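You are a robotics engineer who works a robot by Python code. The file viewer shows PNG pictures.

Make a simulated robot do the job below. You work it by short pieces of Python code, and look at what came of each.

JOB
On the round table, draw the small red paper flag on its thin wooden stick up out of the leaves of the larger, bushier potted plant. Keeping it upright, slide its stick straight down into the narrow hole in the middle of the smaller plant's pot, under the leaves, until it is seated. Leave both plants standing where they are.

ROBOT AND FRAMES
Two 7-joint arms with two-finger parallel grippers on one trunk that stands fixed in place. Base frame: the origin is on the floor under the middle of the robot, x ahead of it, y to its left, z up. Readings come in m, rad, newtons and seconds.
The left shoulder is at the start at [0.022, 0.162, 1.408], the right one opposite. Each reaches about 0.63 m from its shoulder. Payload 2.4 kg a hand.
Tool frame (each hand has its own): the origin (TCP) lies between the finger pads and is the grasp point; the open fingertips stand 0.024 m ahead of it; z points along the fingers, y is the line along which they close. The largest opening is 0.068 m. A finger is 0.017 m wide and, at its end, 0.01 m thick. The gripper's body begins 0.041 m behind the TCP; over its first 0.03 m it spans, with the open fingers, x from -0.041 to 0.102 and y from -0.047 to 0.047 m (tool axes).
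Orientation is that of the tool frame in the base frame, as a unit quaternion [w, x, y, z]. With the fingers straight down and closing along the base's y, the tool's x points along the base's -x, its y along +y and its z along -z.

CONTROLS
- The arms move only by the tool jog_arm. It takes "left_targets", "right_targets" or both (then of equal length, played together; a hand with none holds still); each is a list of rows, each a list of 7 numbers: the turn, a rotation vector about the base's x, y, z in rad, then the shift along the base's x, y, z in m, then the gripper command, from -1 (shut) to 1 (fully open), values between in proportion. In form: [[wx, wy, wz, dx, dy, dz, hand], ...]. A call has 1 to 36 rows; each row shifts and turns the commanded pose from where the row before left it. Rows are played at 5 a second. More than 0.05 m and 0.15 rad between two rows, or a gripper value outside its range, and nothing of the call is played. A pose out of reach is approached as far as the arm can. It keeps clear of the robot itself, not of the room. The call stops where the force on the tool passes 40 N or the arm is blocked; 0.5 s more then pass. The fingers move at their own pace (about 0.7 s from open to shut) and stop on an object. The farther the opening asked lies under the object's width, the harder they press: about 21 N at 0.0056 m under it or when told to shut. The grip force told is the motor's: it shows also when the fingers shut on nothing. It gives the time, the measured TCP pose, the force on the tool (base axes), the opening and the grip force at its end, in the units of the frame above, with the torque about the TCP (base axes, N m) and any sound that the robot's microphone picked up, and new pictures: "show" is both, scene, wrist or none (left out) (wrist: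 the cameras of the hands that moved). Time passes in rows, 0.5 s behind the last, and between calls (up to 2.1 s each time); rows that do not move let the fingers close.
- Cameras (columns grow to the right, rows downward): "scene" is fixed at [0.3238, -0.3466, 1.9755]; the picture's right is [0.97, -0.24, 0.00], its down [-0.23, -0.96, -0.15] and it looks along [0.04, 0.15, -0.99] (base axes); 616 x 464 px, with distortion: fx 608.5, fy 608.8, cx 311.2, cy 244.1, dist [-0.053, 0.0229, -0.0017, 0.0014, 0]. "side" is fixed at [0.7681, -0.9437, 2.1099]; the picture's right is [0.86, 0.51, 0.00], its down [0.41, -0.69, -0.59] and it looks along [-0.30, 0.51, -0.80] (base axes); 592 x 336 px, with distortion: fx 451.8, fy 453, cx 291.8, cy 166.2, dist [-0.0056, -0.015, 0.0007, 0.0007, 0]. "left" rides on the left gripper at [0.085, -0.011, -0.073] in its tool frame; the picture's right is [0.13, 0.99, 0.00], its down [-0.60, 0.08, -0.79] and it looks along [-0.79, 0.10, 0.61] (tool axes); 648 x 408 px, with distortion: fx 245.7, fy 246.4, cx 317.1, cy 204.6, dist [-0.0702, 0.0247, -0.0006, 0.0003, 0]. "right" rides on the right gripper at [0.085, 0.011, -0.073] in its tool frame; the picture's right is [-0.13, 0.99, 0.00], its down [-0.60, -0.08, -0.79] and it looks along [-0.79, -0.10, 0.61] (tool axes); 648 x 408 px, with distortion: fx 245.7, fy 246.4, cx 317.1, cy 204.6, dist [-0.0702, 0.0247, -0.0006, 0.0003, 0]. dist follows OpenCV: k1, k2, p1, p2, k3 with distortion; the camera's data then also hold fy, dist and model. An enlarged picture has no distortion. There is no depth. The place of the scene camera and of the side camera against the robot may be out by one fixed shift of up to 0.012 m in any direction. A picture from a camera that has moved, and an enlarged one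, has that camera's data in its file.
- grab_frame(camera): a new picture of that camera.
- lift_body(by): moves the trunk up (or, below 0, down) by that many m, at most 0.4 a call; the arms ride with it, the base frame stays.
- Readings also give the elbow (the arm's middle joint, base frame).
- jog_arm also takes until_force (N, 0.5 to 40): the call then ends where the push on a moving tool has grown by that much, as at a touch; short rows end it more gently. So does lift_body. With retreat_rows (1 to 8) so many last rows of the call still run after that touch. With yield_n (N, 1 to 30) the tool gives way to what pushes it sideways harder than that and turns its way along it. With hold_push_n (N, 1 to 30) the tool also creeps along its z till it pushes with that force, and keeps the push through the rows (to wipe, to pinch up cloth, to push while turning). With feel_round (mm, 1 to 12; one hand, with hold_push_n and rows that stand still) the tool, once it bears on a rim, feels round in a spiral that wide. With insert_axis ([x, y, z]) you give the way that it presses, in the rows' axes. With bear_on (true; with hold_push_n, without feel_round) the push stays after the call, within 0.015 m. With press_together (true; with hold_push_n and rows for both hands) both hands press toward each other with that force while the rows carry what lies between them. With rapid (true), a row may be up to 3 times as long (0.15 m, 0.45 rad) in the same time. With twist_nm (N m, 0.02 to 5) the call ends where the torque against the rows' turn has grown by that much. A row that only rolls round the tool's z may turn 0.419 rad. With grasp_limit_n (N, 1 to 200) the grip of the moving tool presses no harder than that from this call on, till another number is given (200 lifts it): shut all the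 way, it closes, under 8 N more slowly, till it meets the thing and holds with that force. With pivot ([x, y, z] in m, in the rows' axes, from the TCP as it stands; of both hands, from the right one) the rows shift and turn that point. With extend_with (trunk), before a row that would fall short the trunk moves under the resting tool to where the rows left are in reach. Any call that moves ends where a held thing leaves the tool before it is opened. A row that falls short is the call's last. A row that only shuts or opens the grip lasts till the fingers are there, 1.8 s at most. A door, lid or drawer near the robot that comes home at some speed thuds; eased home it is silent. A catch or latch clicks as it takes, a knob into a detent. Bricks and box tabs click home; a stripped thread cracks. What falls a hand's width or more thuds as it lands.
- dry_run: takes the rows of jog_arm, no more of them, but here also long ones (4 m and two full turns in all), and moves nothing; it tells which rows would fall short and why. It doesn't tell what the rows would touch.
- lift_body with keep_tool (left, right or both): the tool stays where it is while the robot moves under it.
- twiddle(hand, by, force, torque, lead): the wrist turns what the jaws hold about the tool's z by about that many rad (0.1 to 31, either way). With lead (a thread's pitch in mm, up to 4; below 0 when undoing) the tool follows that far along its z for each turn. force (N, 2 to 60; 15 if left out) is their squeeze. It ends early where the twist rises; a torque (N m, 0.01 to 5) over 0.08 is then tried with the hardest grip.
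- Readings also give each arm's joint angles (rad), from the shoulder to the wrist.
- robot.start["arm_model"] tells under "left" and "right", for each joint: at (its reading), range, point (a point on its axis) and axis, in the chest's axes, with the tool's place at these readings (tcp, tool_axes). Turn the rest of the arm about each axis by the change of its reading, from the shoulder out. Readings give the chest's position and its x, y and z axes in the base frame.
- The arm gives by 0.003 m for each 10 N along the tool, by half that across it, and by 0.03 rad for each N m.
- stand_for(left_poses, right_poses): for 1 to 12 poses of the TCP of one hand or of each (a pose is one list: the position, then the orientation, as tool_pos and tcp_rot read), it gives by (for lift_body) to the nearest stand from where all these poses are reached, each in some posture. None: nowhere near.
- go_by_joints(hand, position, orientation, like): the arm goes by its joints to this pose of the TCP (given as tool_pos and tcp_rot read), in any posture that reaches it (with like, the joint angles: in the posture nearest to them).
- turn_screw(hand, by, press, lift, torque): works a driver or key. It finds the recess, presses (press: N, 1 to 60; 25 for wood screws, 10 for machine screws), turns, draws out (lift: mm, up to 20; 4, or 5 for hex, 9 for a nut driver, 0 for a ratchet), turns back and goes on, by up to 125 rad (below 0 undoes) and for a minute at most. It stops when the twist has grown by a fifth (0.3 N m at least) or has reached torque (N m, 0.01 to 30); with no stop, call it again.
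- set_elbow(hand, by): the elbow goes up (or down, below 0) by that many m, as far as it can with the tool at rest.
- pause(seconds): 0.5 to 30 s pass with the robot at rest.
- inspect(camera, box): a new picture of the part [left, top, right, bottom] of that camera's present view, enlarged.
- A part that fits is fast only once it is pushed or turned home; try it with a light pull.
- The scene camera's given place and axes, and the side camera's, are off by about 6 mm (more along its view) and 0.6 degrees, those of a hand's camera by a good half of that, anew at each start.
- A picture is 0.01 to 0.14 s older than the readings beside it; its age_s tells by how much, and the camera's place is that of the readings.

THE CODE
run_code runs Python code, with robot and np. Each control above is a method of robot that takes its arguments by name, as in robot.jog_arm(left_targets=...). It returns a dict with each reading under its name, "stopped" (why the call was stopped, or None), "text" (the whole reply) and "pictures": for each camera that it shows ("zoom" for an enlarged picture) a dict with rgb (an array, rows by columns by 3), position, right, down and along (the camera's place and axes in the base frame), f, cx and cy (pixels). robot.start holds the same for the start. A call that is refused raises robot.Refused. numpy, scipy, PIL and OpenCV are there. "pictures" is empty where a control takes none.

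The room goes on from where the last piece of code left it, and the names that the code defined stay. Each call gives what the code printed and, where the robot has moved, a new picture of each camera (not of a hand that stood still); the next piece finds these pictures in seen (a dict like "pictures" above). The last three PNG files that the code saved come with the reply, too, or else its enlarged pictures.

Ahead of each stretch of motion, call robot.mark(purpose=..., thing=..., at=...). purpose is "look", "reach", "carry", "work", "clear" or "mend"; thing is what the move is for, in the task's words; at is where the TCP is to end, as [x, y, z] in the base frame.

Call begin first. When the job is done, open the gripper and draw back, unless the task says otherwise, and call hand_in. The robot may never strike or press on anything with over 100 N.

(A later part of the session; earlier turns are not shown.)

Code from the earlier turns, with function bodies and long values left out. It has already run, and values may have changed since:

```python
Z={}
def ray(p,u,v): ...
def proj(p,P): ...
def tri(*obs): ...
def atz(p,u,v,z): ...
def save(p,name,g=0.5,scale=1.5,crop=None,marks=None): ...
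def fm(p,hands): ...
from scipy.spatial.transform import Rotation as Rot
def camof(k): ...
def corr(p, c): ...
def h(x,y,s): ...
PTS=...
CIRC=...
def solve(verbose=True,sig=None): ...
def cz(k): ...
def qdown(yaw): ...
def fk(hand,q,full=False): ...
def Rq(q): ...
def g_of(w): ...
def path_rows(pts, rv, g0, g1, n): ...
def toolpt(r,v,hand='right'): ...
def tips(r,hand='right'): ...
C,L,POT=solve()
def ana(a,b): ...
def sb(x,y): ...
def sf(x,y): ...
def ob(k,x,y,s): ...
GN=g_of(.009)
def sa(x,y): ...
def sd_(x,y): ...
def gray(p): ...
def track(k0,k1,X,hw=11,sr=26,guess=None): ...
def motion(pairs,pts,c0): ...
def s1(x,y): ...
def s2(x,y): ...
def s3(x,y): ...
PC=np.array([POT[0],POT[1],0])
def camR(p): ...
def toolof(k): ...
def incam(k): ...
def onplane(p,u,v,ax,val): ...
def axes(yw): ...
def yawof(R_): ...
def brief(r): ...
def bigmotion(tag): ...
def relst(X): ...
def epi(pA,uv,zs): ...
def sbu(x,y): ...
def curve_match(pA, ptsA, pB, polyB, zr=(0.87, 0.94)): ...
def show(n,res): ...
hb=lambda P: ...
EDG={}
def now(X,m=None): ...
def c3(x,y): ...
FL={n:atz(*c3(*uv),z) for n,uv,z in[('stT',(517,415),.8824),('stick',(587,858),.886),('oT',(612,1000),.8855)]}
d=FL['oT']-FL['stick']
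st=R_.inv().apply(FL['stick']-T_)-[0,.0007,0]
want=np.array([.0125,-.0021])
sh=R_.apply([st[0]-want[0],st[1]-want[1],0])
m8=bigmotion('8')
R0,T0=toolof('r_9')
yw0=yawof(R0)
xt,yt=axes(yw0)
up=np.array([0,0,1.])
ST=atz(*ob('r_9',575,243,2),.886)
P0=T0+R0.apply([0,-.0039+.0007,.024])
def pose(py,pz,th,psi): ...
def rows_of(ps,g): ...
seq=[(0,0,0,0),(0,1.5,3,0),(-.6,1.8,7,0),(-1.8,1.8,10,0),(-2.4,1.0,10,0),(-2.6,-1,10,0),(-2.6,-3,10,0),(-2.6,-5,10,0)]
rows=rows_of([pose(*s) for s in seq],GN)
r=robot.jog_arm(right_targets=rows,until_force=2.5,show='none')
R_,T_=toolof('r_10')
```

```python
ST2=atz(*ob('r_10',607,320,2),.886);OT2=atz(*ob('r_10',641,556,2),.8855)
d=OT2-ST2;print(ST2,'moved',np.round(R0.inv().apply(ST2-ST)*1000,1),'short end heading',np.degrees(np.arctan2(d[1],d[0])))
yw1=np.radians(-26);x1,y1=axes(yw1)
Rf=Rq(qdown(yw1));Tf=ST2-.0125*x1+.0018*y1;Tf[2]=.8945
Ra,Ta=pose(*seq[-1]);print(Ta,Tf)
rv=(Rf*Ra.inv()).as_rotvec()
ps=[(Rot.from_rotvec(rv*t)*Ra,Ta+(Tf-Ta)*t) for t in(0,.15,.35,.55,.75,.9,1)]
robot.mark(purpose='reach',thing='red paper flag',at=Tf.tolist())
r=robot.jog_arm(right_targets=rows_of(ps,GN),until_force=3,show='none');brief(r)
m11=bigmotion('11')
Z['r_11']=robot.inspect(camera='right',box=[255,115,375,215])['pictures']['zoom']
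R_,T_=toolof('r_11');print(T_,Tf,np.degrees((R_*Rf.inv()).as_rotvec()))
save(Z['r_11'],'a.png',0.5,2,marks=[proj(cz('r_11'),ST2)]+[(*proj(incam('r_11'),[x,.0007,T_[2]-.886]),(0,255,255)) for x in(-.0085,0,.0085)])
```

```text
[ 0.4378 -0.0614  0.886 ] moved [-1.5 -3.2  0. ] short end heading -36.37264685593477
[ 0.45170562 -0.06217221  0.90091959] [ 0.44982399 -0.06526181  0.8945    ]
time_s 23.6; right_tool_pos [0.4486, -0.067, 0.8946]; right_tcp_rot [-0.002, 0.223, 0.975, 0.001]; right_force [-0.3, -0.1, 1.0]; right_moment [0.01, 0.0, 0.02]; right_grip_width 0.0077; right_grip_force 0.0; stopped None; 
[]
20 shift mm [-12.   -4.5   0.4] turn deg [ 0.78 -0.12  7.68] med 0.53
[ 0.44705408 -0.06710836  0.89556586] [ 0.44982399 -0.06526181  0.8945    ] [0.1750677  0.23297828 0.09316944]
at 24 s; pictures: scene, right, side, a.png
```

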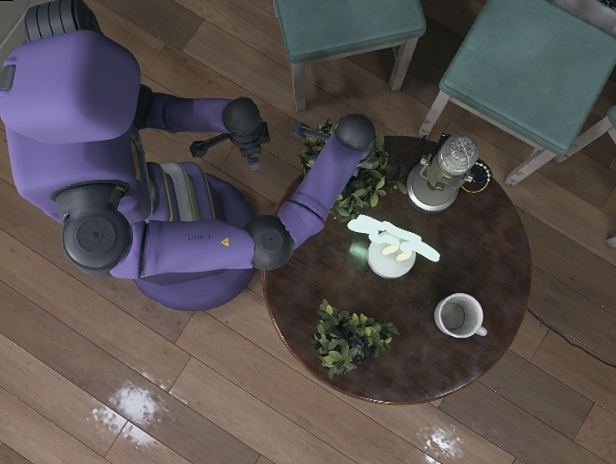

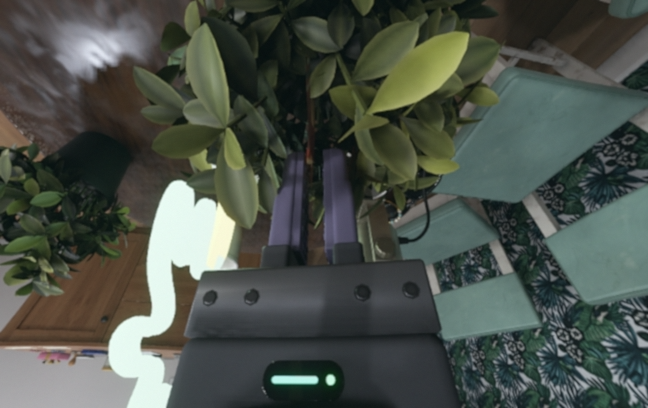

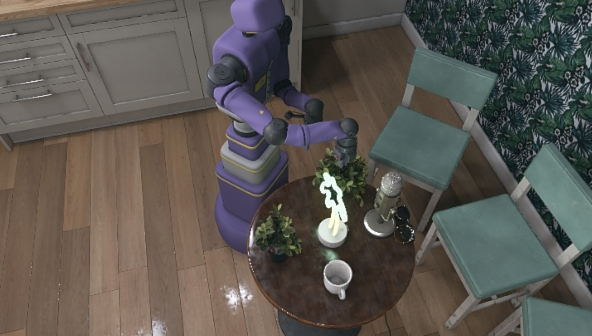

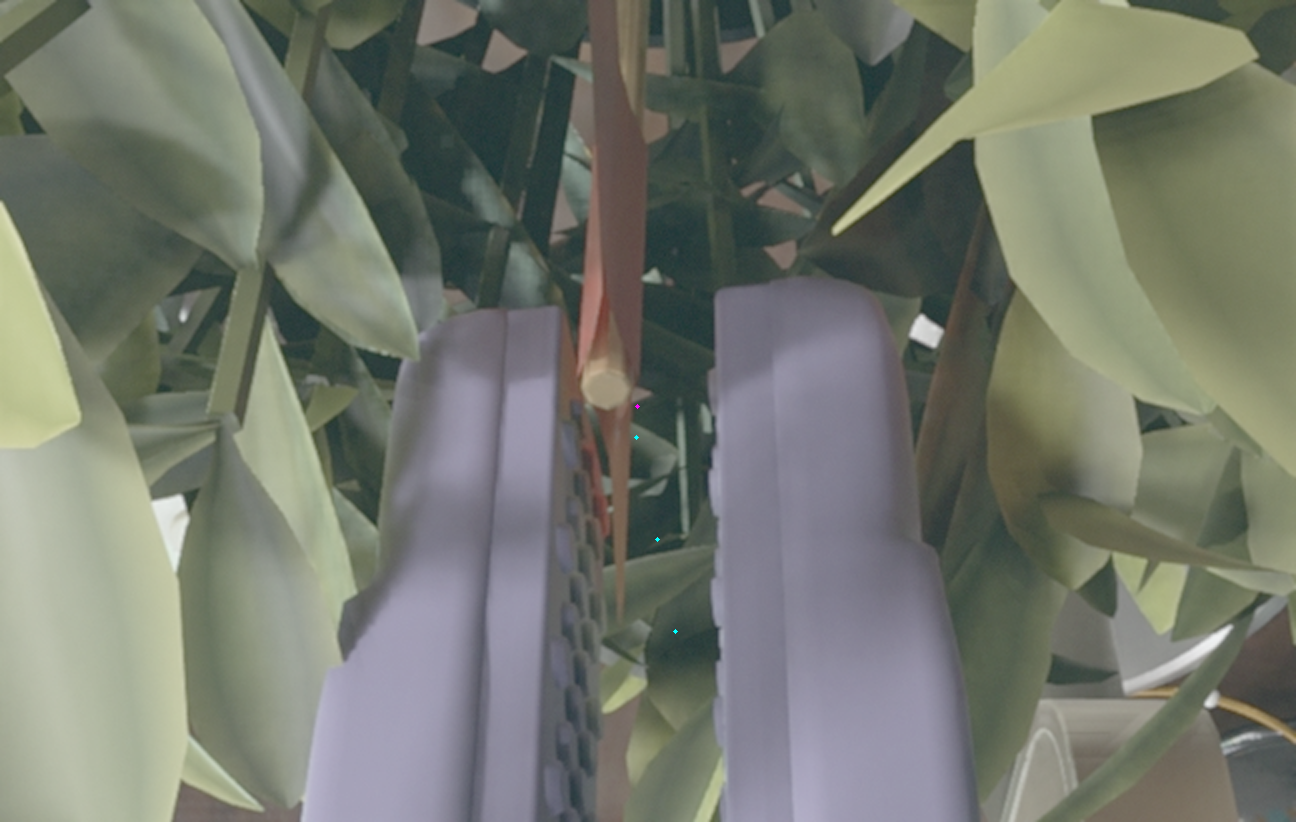

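```python
robot.mark(purpose='reach',thing='red paper flag',at=T_.tolist())
r=robot.jog_arm(right_targets=[[0,0,0,0,0,0,-1]],show='none');brief(r)
m12=bigmotion('12')
Z['r_12']=robot.inspect(camera='right',box=[235,40,395,215])['pictures']['zoom']
Z['side_12']=robot.inspect(camera='side',box=[322,145,372,180])['pictures']['zoom']
R_,T_=toolof('r_12');print(T_)
save(Z['r_12'],'a.png',0.5,3,crop=(130,0,520,411),marks=[(*proj(incam('r_12'),[.0125,.0007,z]),(0,255,255)) for z in np.arange(.01,.15,.01)])
save(Z['side_12'],'b.png',0.6,2)
```

```text
time_s 24.1; right_tool_pos [0.4474, -0.0683, 0.8947]; right_tcp_rot [-0.003, 0.223, 0.975, 0.002]; right_force [0.5, 1.3, -0.1]; right_moment [0.02, 0.01, -0.05]; right_grip_width 0.0; right_grip_force 20.8; stopped None; 
[]
19 shift mm [-11.6  -6.3  -0.6] turn deg [-0.17 -0.26  7.62] med 0.57
[ 0.44696382 -0.06876702  0.89515196]
at 24 s; pictures: scene, right, side, a.png, b.png
```

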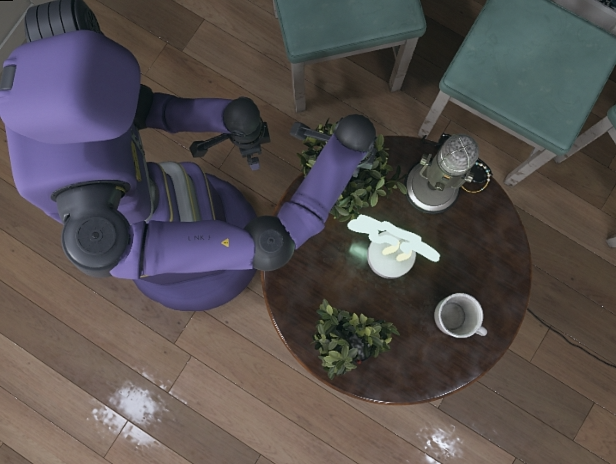

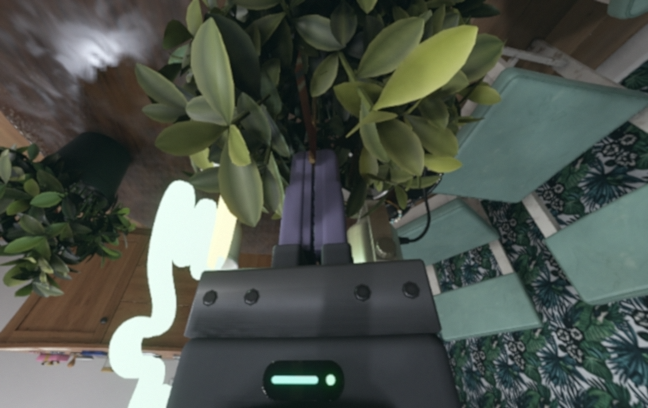

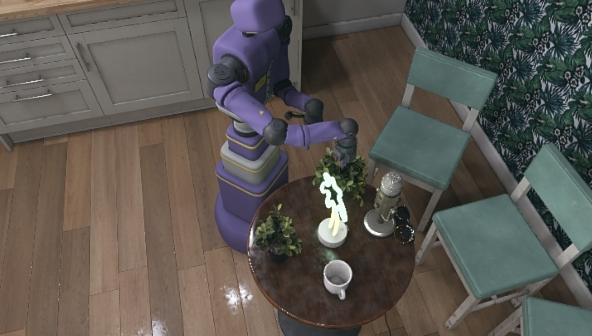

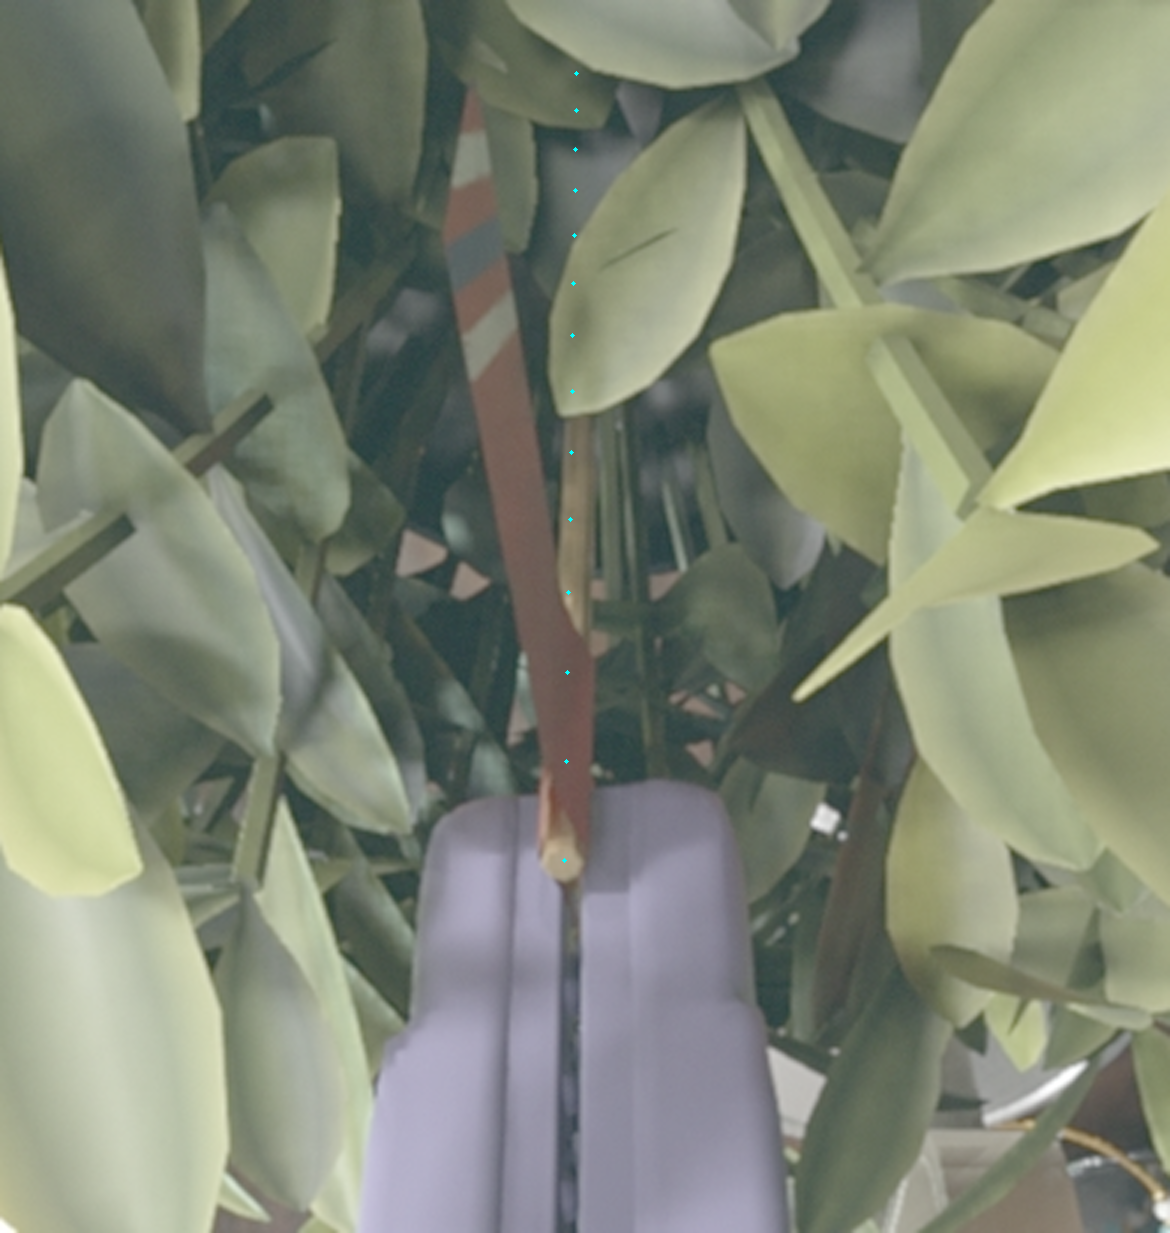

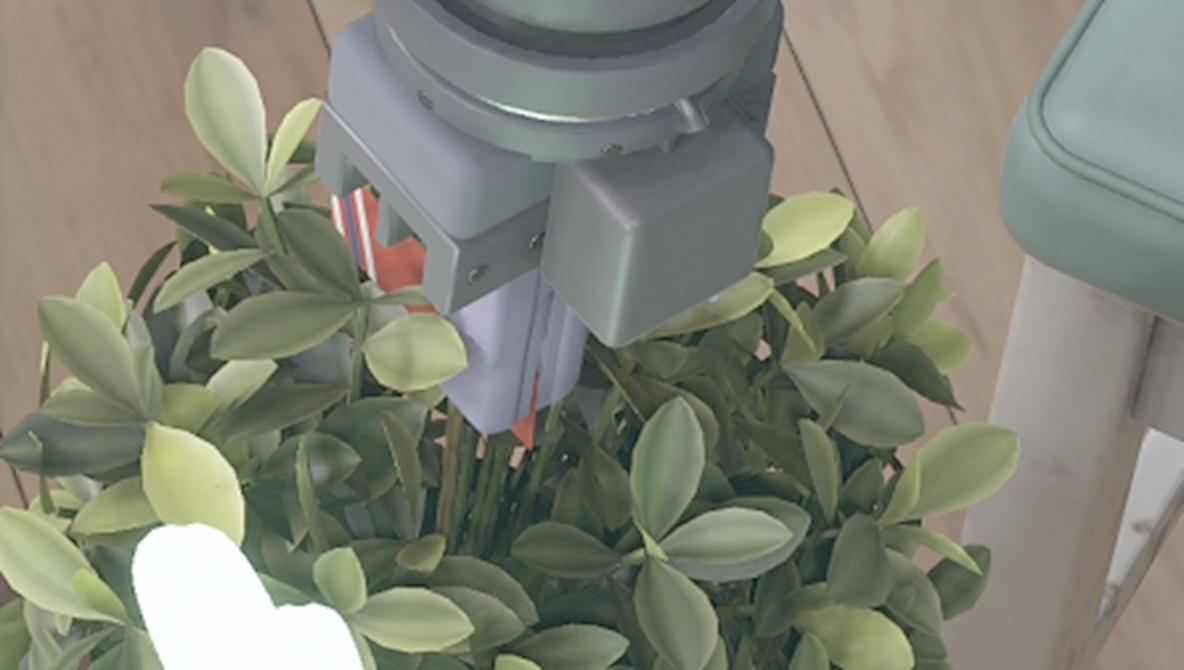

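```python
robot.mark(purpose='work',thing='red paper flag',at=[float(T_[0]),float(T_[1]),1.085])
rows=[[0,0,0,0,0,d,-1] for d in(.003,.005,.005,.005,.005,.005,.005,.005,.005,.005,.005,.005,.005,.005,.005)]
r=robot.jog_arm(right_targets=rows,until_force=4,show='none');brief(r)
m13=bigmotion('13')
Z['r_13']=robot.inspect(camera='right',box=[235,10,395,215])['pictures']['zoom']
Z['side_13']=robot.inspect(camera='side',box=[312,135,382,185])['pictures']['zoom']
R_,T_=toolof('r_13');print(T_)
save(Z['r_13'],'a.png',0.5,3,crop=(130,0,520,411),marks=[(*proj(incam('r_13'),[.0125,.0007,z]),(0,255,255)) for z in np.arange(.01,.2,.01)])
save(Z['side_13'],'b.png',0.6,2)
```

```text
time_s 28.1; right_tool_pos [0.4483, -0.0677, 0.967]; right_tcp_rot [0.001, 0.224, 0.975, 0.001]; right_force [-0.1, 0.0, -1.0]; right_moment [-0.02, 0.0, -0.01]; right_grip_width 0.0; right_grip_force 21.1; stopped None; 
[]
21 shift mm [-11.6  -6.9  -0.4] turn deg [ 0.17 -0.03  7.57] med 0.43
[ 0.44896329 -0.06680287  0.96839073]
at 28 s; pictures: scene, right, side, a.png, b.png
```

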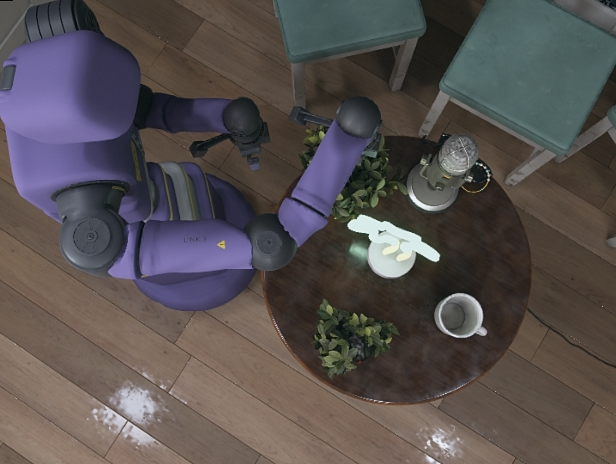

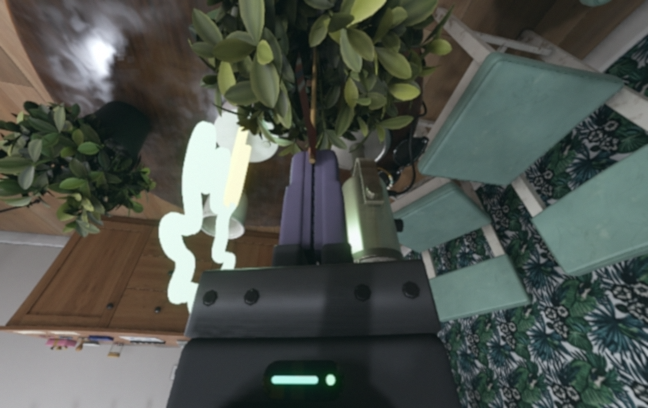

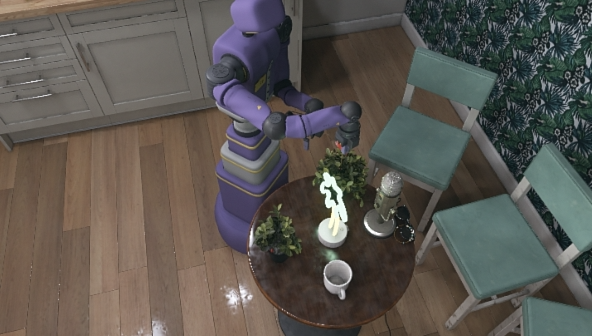

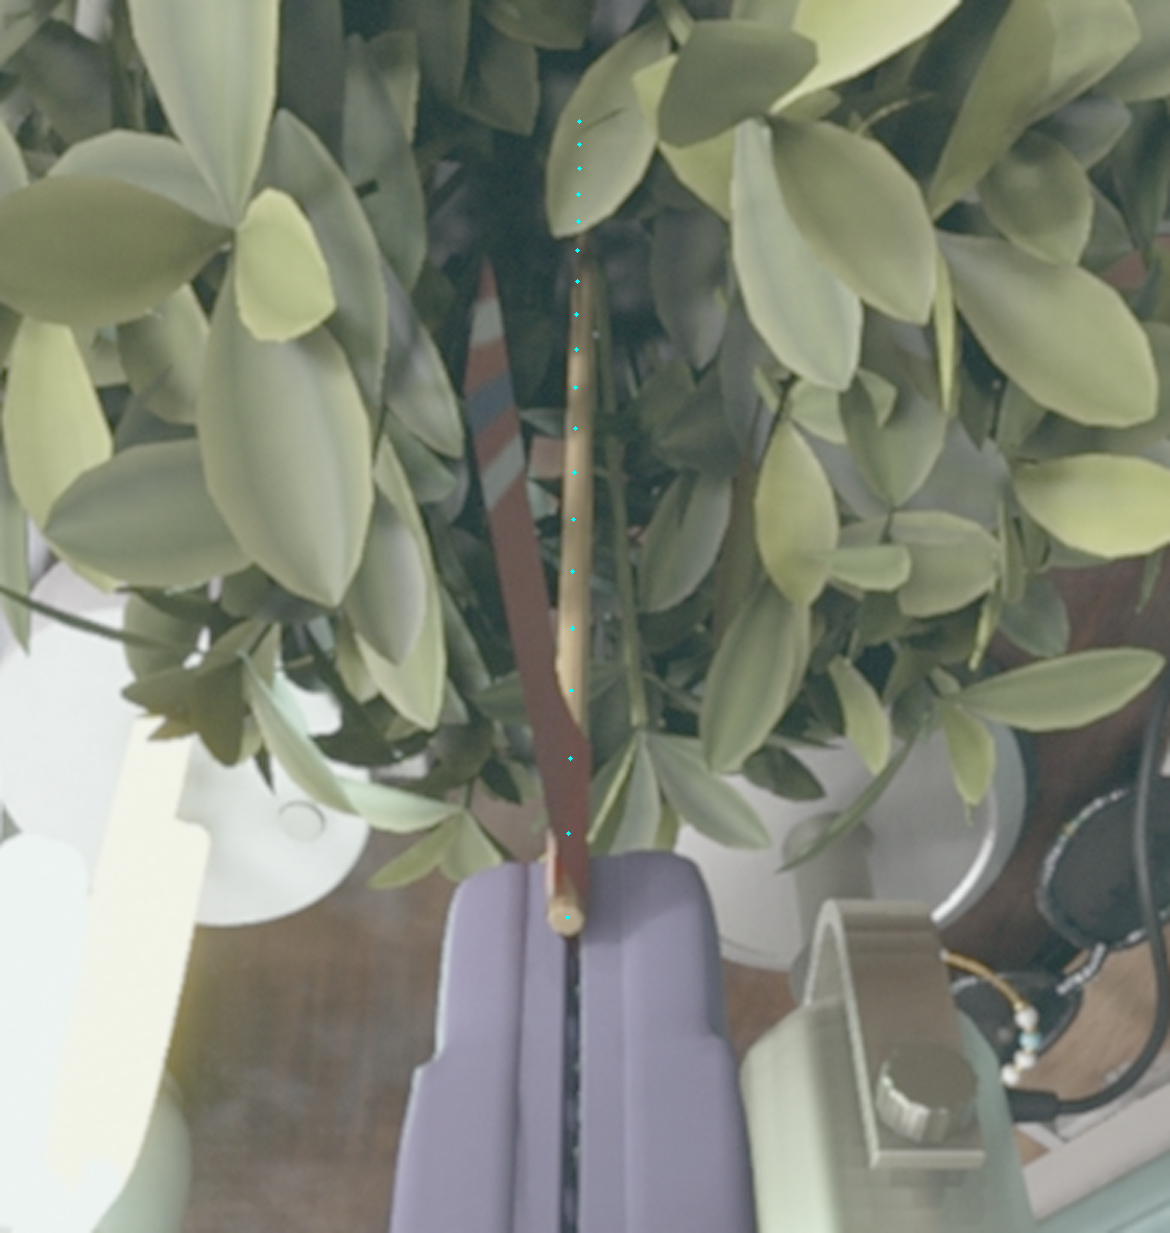

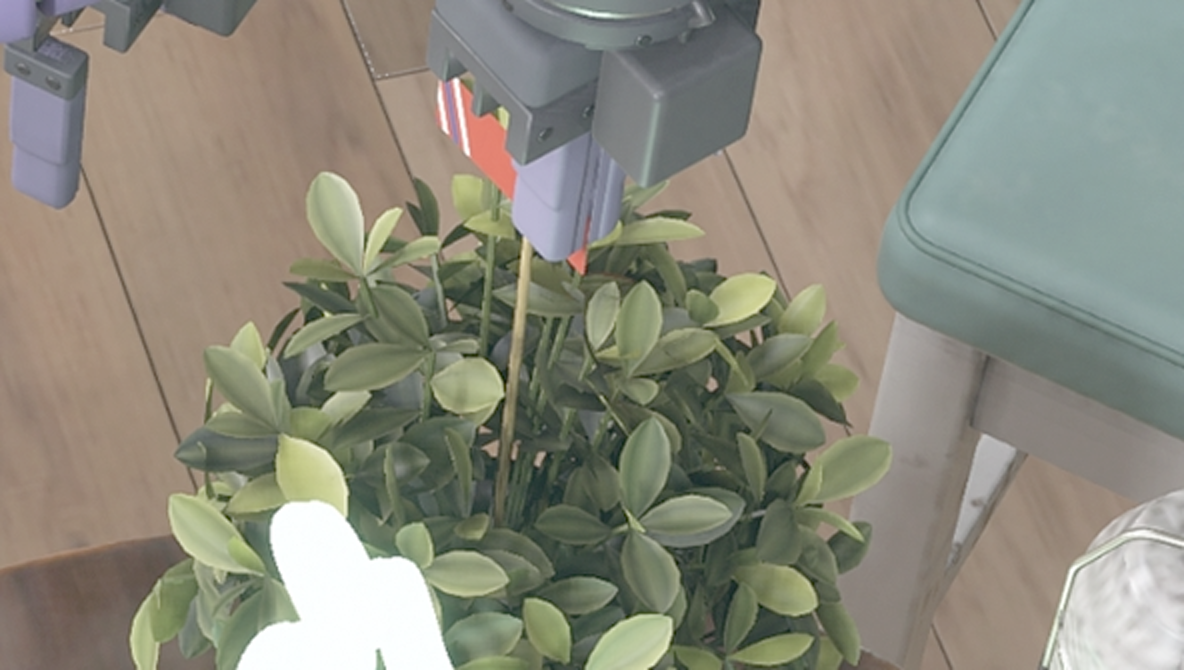

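```python
rows=[[0,0,0,0,0,d,-1] for d in(.008,.014,.018,.02,.02,.02,.018,.014,.008)]
d=robot.dry_run(right_targets=rows)['text'];print(d)
if 'every row' in d:
    robot.mark(purpose='work',thing='red paper flag',at=[float(T_[0]),float(T_[1]),1.108])
    r=robot.jog_arm(right_targets=rows,show='none');brief(r)
    m14=bigmotion('14')
    Z['r_14']=robot.inspect(camera='right',box=[235,10,395,215])['pictures']['zoom']
    Z['r_14t']=robot.inspect(camera='right',box=[270,10,365,85])['pictures']['zoom']
    Z['side_14']=robot.inspect(camera='side',box=[305,105,395,180])['pictures']['zoom']
    R_,T_=toolof('r_14');print(T_)
    save(Z['r_14'],'a.png',0.5,3,crop=(130,0,520,411),marks=[(*proj(incam('r_14'),[.0125,.0007,z]),(0,255,255)) for z in np.arange(.01,.2,.01)])
    save(Z['side_14'],'b.png',0.6,3,crop=(150,0,450,335))
    save(Z['r_14t'],'c.png',0.5,2)
```

```text
every row is in reach
time_s 30.4; right_tool_pos [0.4497, -0.0679, 1.1085]; right_tcp_rot [0.001, 0.223, 0.975, 0.0]; right_force [0.3, 0.0, 0.6]; right_moment [0.0, 0.0, 0.0]; right_grip_width 0.0; right_grip_force 20.9; stopped None; 
[]
22 shift mm [-11.4  -6.1  -0.1] turn deg [ 0.42 -0.1   7.44] med 0.44
[ 0.44950906 -0.06747984  1.11032097]
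at 30 s; pictures: scene, right, side, a.png, b.png, c.png
```

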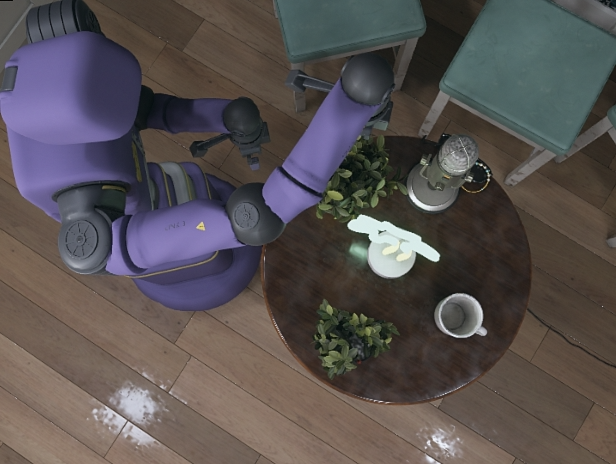

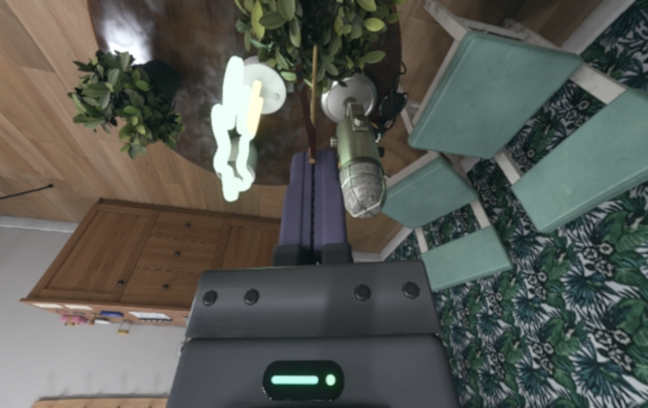

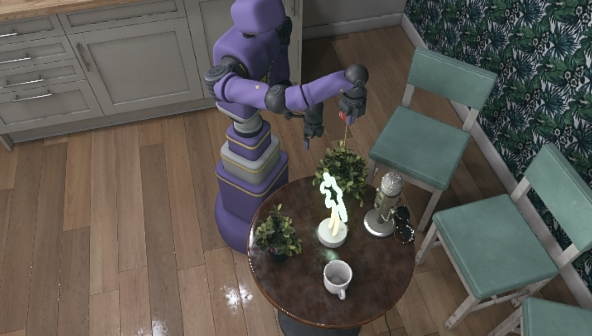

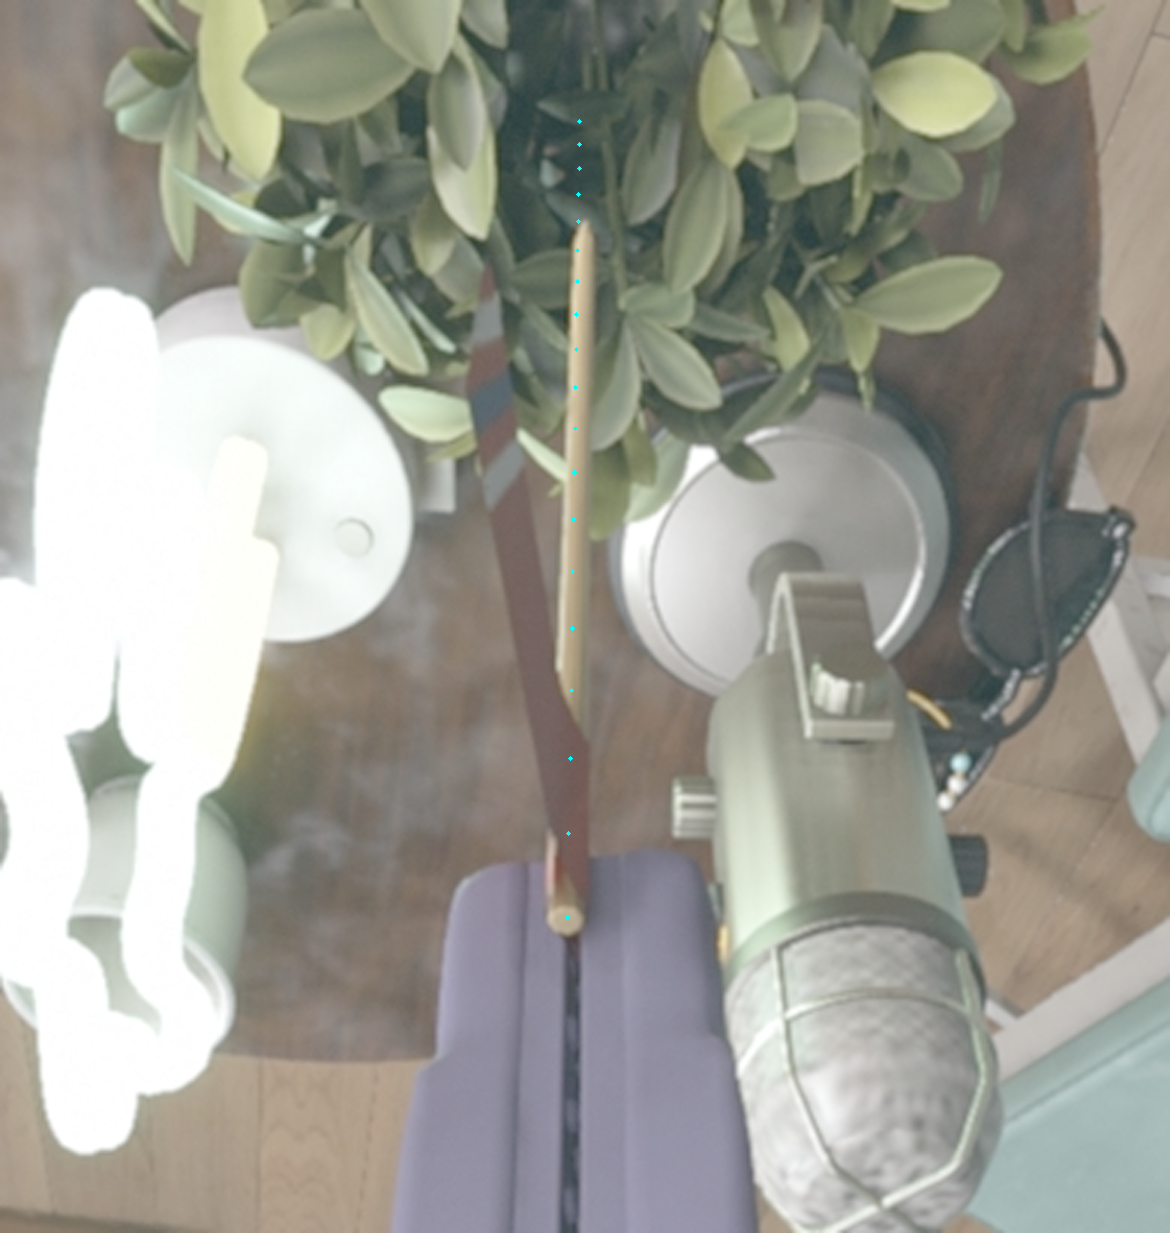

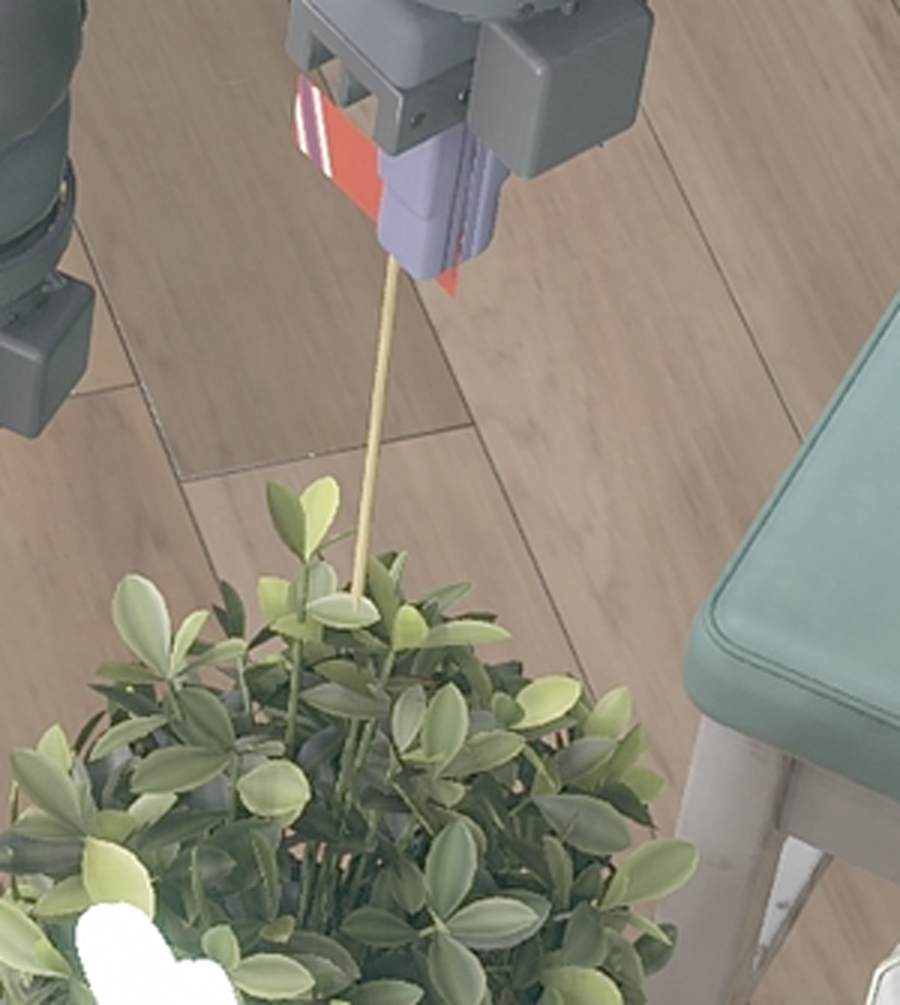

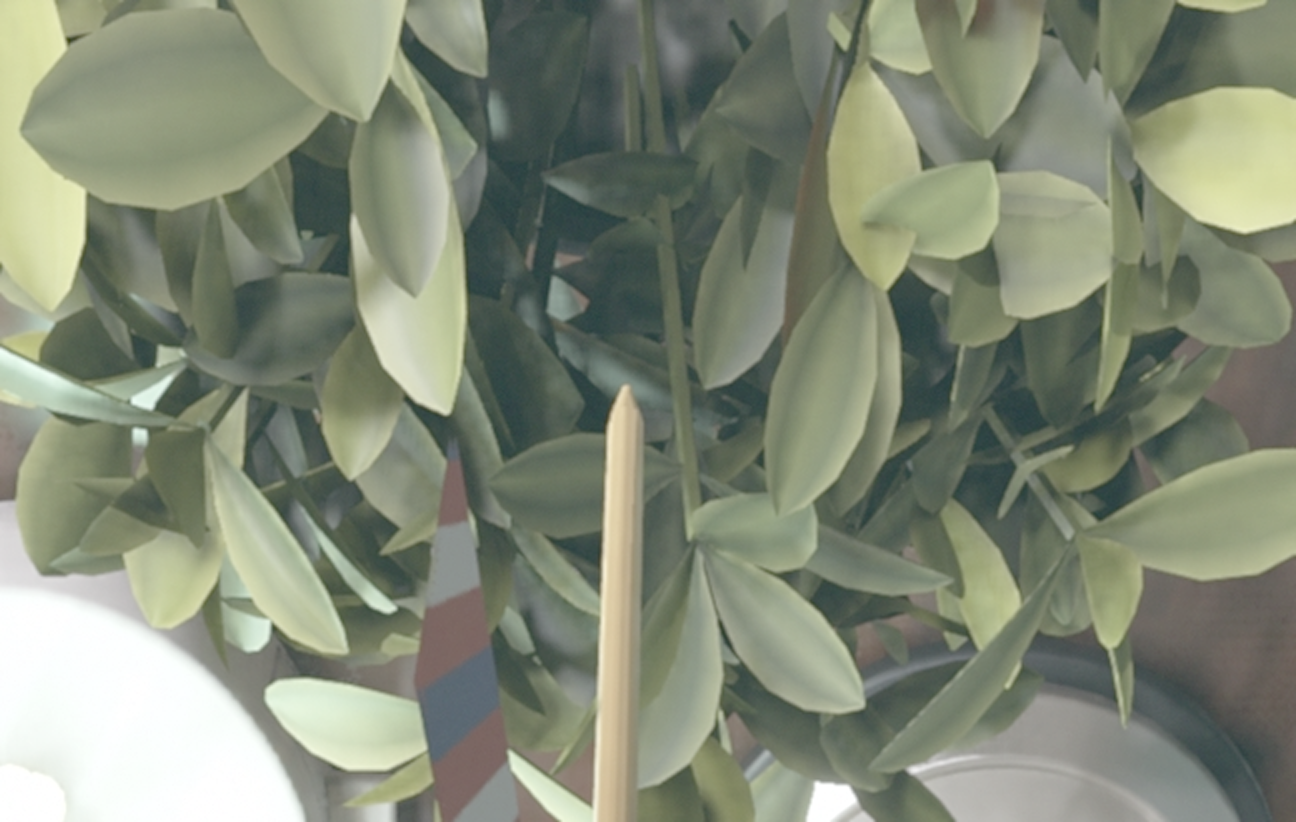

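```python
Z['side_14t']=robot.inspect(camera='side',box=[318,110,378,155])['pictures']['zoom']
Z['sc_14']=robot.inspect(camera='scene',box=[310,60,410,180])['pictures']['zoom']
Z['r_pot2']=robot.inspect(camera='right',box=[110,50,200,120])['pictures']['zoom']
def cc(k,x,y,s,x0=0,y0=0): u,v=h(x,y,s);return (cz(k),u+x0,v+y0)
def intool(X): return np.round(R_.inv().apply(X-T_)*1000,1)
X,e=tri(cc('r_14t',626,385,2),cc('side_14',356,613,3,150));print('tip',X,e,intool(X));TIP=X
X,e=tri(cc('r_14',469,385,3,130),cc('side_14',301,73,3,150));print('stT',X,e,intool(X))
X,e=tri(cc('r_14',486,257,3,130),cc('side_14',296,148,3,150));print('stB',X,e,intool(X))
save(Z['side_14t'],'a.png',0.6,4,crop=(190,0,420,335),marks=[proj(cz('side_14t'),T_+R_.apply([.0125,.0007,z])) for z in np.arange(.01,.17,.01)])
save(Z['r_pot2'],'b.png',0.45,2)
```

```text
tip [ 0.4435 -0.0636  0.9453] [0.0004, 0.0004] [  7.4   0.7 165. ]
stT [ 0.4039 -0.0447  1.0973] [0.0003, 0.0003] [51.   0.6 12.9]
stB [ 0.4053 -0.0458  1.074 ] [0.0002, 0.0002] [49.3  0.2 36.2]
at 30 s; pictures: a.png, b.png
```

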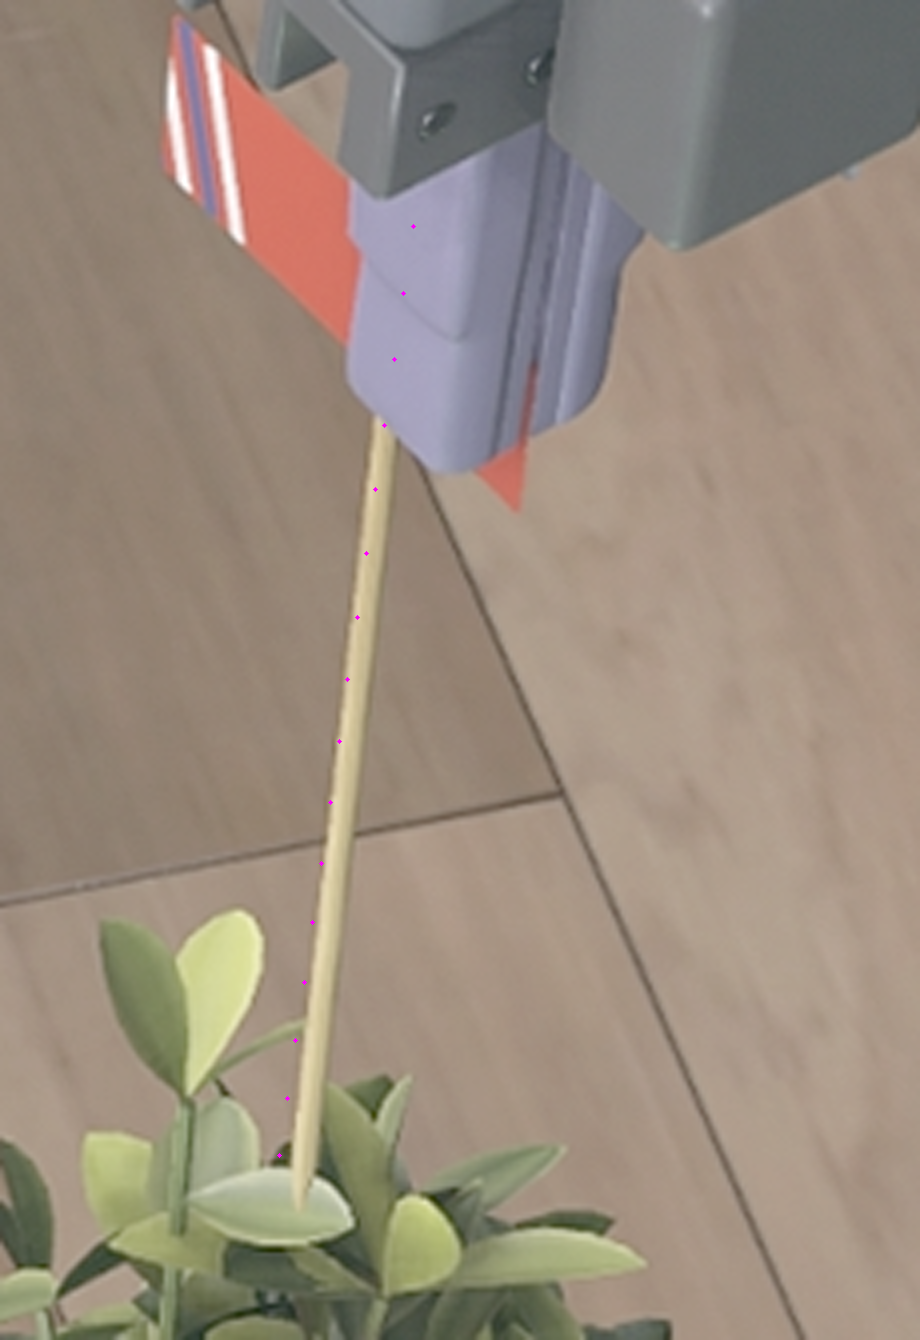

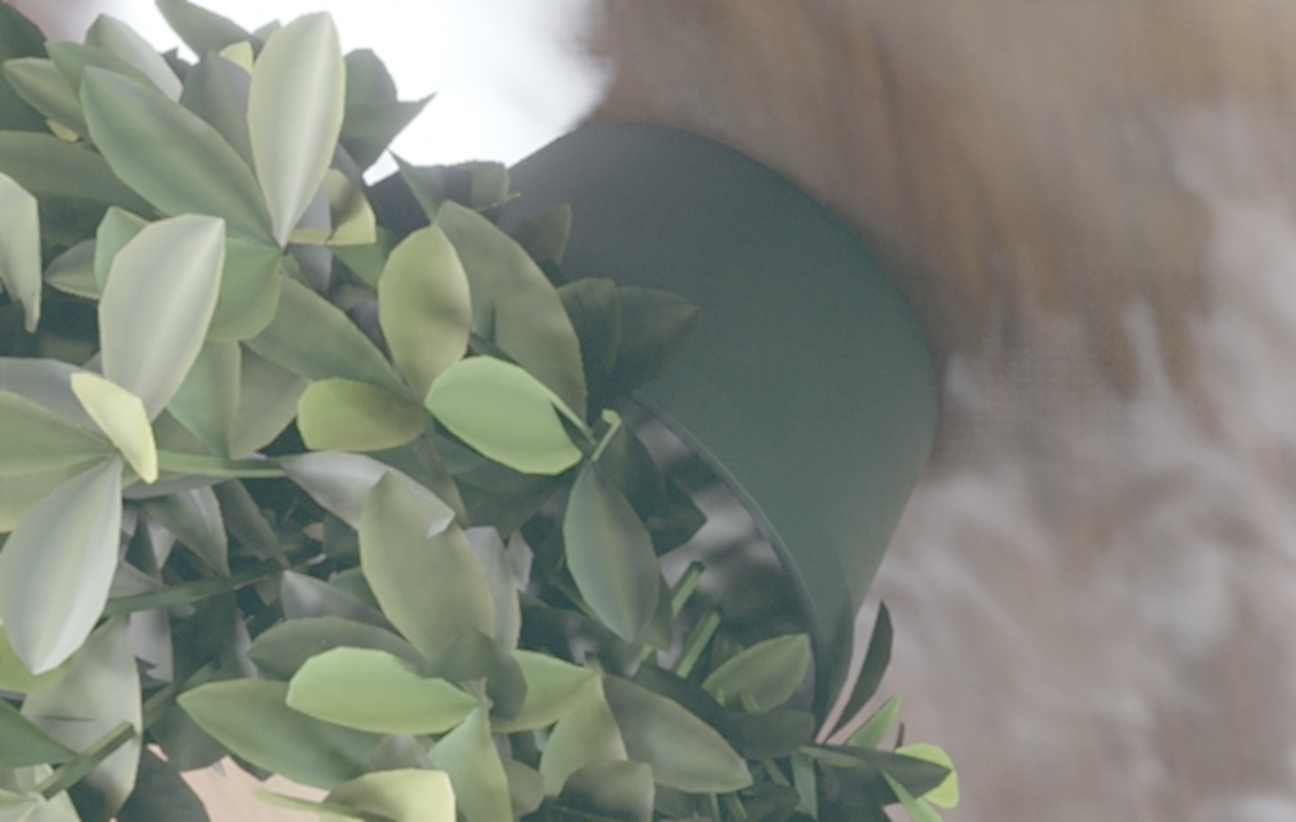

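```python
for n,a,b in[('dark low',(893,988),(536,348)),('light',(1025,984),(588,357)),('dk2',(903,878),(578,285)),('dk3',(965,960),(575,340)),('node',(1070,790),(700,330))]:
    X,e=tri(s1(*a),cc('side_s2',*b,2));print(n,np.round((X-PC)*1000),e[0])
print('lamp near end',[atz(cz('sc_lamp'),66,130,z) for z in(.86,.9,.94)],[atz(cz('sc_lamp'),125,76,z) for z in(.9,.95)])
print('lamp top',tri((cz('side_lamp'),245,30),(cz('sc_lamp'),130,80)))
def S1(x,y): u,v=h(x,y,3);return ('sc_sm',u+70,v+20)
def S2(x,y): u,v=h(x,y,3.4);return ('side_sm2',u+100,v)
def S3(x,y): u,v=h(x,y,3);return ('r_sm',u+60,v+40)
PTS['Tnode']=[S1(306,293),S2(666,262),S3(441,630),('r_pot2',*h(128,452,2))][:2]
PTS['Rpale']=[S1(1128,478),S2(1057,710),S3(1001,1004)]
PTS['Rbright']=[S1(884,492),S2(890,535)]
PTS['Rsmall']=[S1(963,789),S2(762,765),S3(755,1038)]
PTS['T3']=[S1(153,335),S2(541,147),S3(165,713)]
PTS['T5']=[S1(190,18),S2(765,85),S3(428,482),('r_pot2',*h(222,220,2))]
PTS['Tbright']=[S1(264,114),S2(744,102),('r_pot2',*h(73,375,2))]
PTS['button']+=[('r_14',h(354,537,3)[0]+130,h(354,537,3)[1]),('r_13',h(302,821,3)[0]+130,h(302,821,3)[1])]
CIRC['base']+=[('r_pot2',[h(*a,2) for a in[(600,124),(650,122),(720,141),(790,180),(860,238),(910,305),(936,375),(937,430)]])]
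CIRC['rim']+=[('r_pot2',[h(*a,2) for a in[(640,392),(690,433),(740,484),(780,540),(808,605),(818,660)]])]
Cold=C;POTold=POT
C,L2_,POT=solve()
```

```text
dark low [ 13. -33. 824.] 0.0003
light [ 27. -35. 837.] 0.0004
dk2 [ 16. -21. 834.] 0.0
dk3 [ 21. -31. 832.] 0.0004
node [ 39. -15. 827.] 0.0017
lamp near end [array([ 0.4218, -0.1747,  0.86  ]), array([ 0.418 , -0.1807,  0.9   ]), array([ 0.4142, -0.1868,  0.94  ])] [array([ 0.4428, -0.1666,  0.9   ]), array([ 0.4369, -0.1748,  0.95  ])]
lamp top (array([ 0.4381, -0.1767,  0.9522]), [0.0002, 0.0002])
stick sc_flag [0. 0.]
stick side_flag [-0.1 -0. ]
stick r_flag [-0.1 -0.1]
stick r_pre2 [0.1 0. ]
stick side_pre [ 0.1 -0.1]
stT sc_flag [-0.1  0.1]
stT side_flag [ 0.2 -0. ]
stB sc_flag [0.1 0.2]
stB r_flag [-0.2  0. ]
stB l_flag [-0.1  0.4]
stB r_pre2 [-0.  -0.9]
oT sc_flag [-0.4 -0.3]
oT side_flag [-0.2  0.4]
oT r_pre [0.2 0.4]
oB sc_flag [-0.   0.1]
oB side_flag [ 0.1 -0. ]
berry sc_s3 [ 0. -0.]
berry side_s2 [-0.  0.]
button sc_lamp [0.2 0.1]
button side_lamp [0. 0.]
button r_lamp [0.1 0.4]
button l_small [ 0.6 -0.2]
button r_14 [-0.1 -0.2]
button r_13 [-0.5  0. ]
Tnode sc_sm [-0.  0.]
Tnode side_sm2 [ 0.1 -0. ]
Rpale sc_sm [ 0.2 -0. ]
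Rpale side_sm2 [0.2 0. ]
Rpale r_sm [-0.4 -0.1]
Rbright sc_sm [ 0.1 -0.1]
Rbright side_sm2 [-0.1  0. ]
Rsmall sc_sm [-0.2 -0.4]
Rsmall side_sm2 [-0.2  0.4]
Rsmall r_sm [0.  0.2]
T3 sc_sm [0.2 0. ]
T3 side_sm2 [0.2 0.1]
T3 r_sm [-0.6 -0.1]
T5 sc_sm [0.1 0.1]
T5 side_sm2 [0.  0.2]
T5 r_sm [-0.6  0.4]
T5 r_pot2 [ 0.4 -0.4]
Tbright sc_sm [-0.4  0.3]
Tbright side_sm2 [-0.5 -0.5]
Tbright r_pot2 [3.4 0.7]
fix sc_lh [-0.9 -2.4]
fix side_h [ 0.3 -2.1]
fix side_h [-1.3  1.1]
fix sc_rh [ 0.9 -1.6]
fix side_pre [ 1.1 -1. ]
fix side_pre [-1.4  0.3]
fix r_pre [1.  0.3]
fix r_pre [-0.2  0.6]
rim side_s2 [ 0.3  0.5  0.3  0.1  0.1 -0.3]
rim l_small [ 0.1  0.2 -0.   0.4  0.4 -0.1]
rim sc_s3 [-0.1  0.1 -0.1 -0.  -0.1]
rim r_pot1 [ 0.3  0.3  0.1 -0.1 -0.9 -1.3]
rim r_pot2 [ 0.2  0.2  0.2  0.1 -0.5 -0.9]
base side_s2 [ 0.1  0.2 -0.5 -0.5 -0.3  0.2  0.2]
base l_small [-0.2  0.4  0.5  0.  -0.8 -0. ]
base r_pot1 [-0.4 -0.3 -0.1 -0.1  0.2  0.3  0.6]
base r_pot2 [-0.2 -0.  -0.1 -0.3  0.1  0.3  0.3  0.3]
scene [-0.009  -0.0016 -0.0074 -0.016  -0.0036 -0.0125]
side [-0.     -0.0022  0.0012 -0.0026 -0.0003 -0.0039]
right [ 0.0017 -0.0016 -0.0011  0.0017 -0.0034  0.0059]
left [-0.0014  0.0014 -0.0019  0.0005 -0.0045 -0.0001]
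stick [ 0.4504 -0.0549  0.8862] [0.0008 0.0009 0.0014]
stT [ 0.4202 -0.0304  0.882 ] [0.0009 0.0014 0.0025]
stB [ 0.4204 -0.0314  0.8632] [0.0009 0.0009 0.0016]
oT [ 0.4668 -0.0672  0.8856] [0.0008 0.0009 0.0015]
oB [ 0.4676 -0.0681  0.8645] [0.0009 0.0014 0.0024]
berry [ 0.3883 -0.4277  0.793 ] [0.0012 0.0014 0.0024]
button [ 0.535  -0.2149  0.7383] [0.0009 0.001  0.0016]
Tnode [ 0.3533 -0.3312  0.8715] [0.001  0.0013 0.0022]
Rpale [ 0.4351 -0.3706  0.8921] [0.001  0.0013 0.0015]
Rbright [ 0.4079 -0.3659  0.9035] [0.001  0.0013 0.0022]
Rsmall [ 0.4092 -0.3982  0.8966] [0.001  0.0013 0.0015]
T3 [ 0.3357 -0.3321  0.8859] [0.001  0.0012 0.0014]
T5 [ 0.348  -0.2986  0.8645] [0.0009 0.0011 0.0014]
Tbright [ 0.3525 -0.3115  0.8832] [0.001  0.0012 0.0017]
pot cx cy zr rr zb rb [ 0.3897 -0.3895  0.7818  0.0417  0.7014  0.0326] [0.0011 0.0012 0.0014 0.0004 0.0016 0.0004]
at 30 s; pictures: none, as the robot has not moved
```

```python
R_,T_=toolof('r_14')
X,e=tri(cc('r_14t',626,385,2),cc('side_14t',300,1210,4,190));TIPt=R_.inv().apply(X-T_);print(TIPt,e)
o,d=ray(incam('r_14'),h(565,918,3)[0]+130,h(565,918,3)[1]);TOPt=o+d*(.0095-o[2])/d[2];print(TOPt)
ax=(TIPt-TOPt)/np.linalg.norm(TIPt-TOPt);print(np.degrees(np.arcsin(ax[:2])),np.linalg.norm(TIPt-TOPt))
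Rlean=Rot.align_vectors([[0,0,1.]],[ax])[0]   # takes the stick's axis to the tool's z
def stickpose(tip,yw):
    R=Rq(qdown(yw))*Rlean;return R,np.array(tip)-R.apply(TIPt)
YW=np.radians(133);HOLE=np.array([POT[0],POT[1]])
from scipy.interpolate import CubicSpline
W=np.array([T_+R_.apply(TIPt),[.388,-.112,.957],[.354,-.19,.958],[.360,-.29,.950],[.384,-.372,.933],[*HOLE,.915]])
s=np.r_[0,np.cumsum(np.linalg.norm(np.diff(W,axis=0),axis=1))];s/=s[-1];f=CubicSpline(s,W,bc_type='natural')
n=26;t=np.linspace(0,1,n+1);e_=.45*t+.55*t*t*(3-2*t);y0=yawof(R_)
ps=[(R_,T_)]
for a in e_[1:]:
    R=Rq(qdown(y0+(YW-y0)*a))*Rot.from_rotvec(Rlean.as_rotvec()*a);ps.append((R,f(a)-R.apply(TIPt)))
rows=rows_of(ps,-1);A=np.array(rows);print(np.linalg.norm(A[:,:3],axis=1).max(),np.linalg.norm(A[:,3:6],axis=1).max())
print('nearest to lamp',min(np.hypot(*(f(a)[:2]-[.414,-.185])) for a in np.linspace(0,1,100)))
print(robot.dry_run(right_targets=rows+[[0,0,0,0,0,-.1,-1],[0,0,0,0,0,-.06,-1],[0,0,0,0,0,-.03,-1],[0,0,0,0,0,-.02,-1]])['text'])
```

```text
[0.00731121 0.00102225 0.164611  ] [0.0004, 0.0004]
[0.01301811 0.00080083 0.0095    ]
[-2.10709333  0.08173526] 0.1552161060009405
0.13582892704197283 0.017218180017486758
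nearest to lamp 0.057375855803705834
every row is in reach
at 30 s; pictures: scene, side
```

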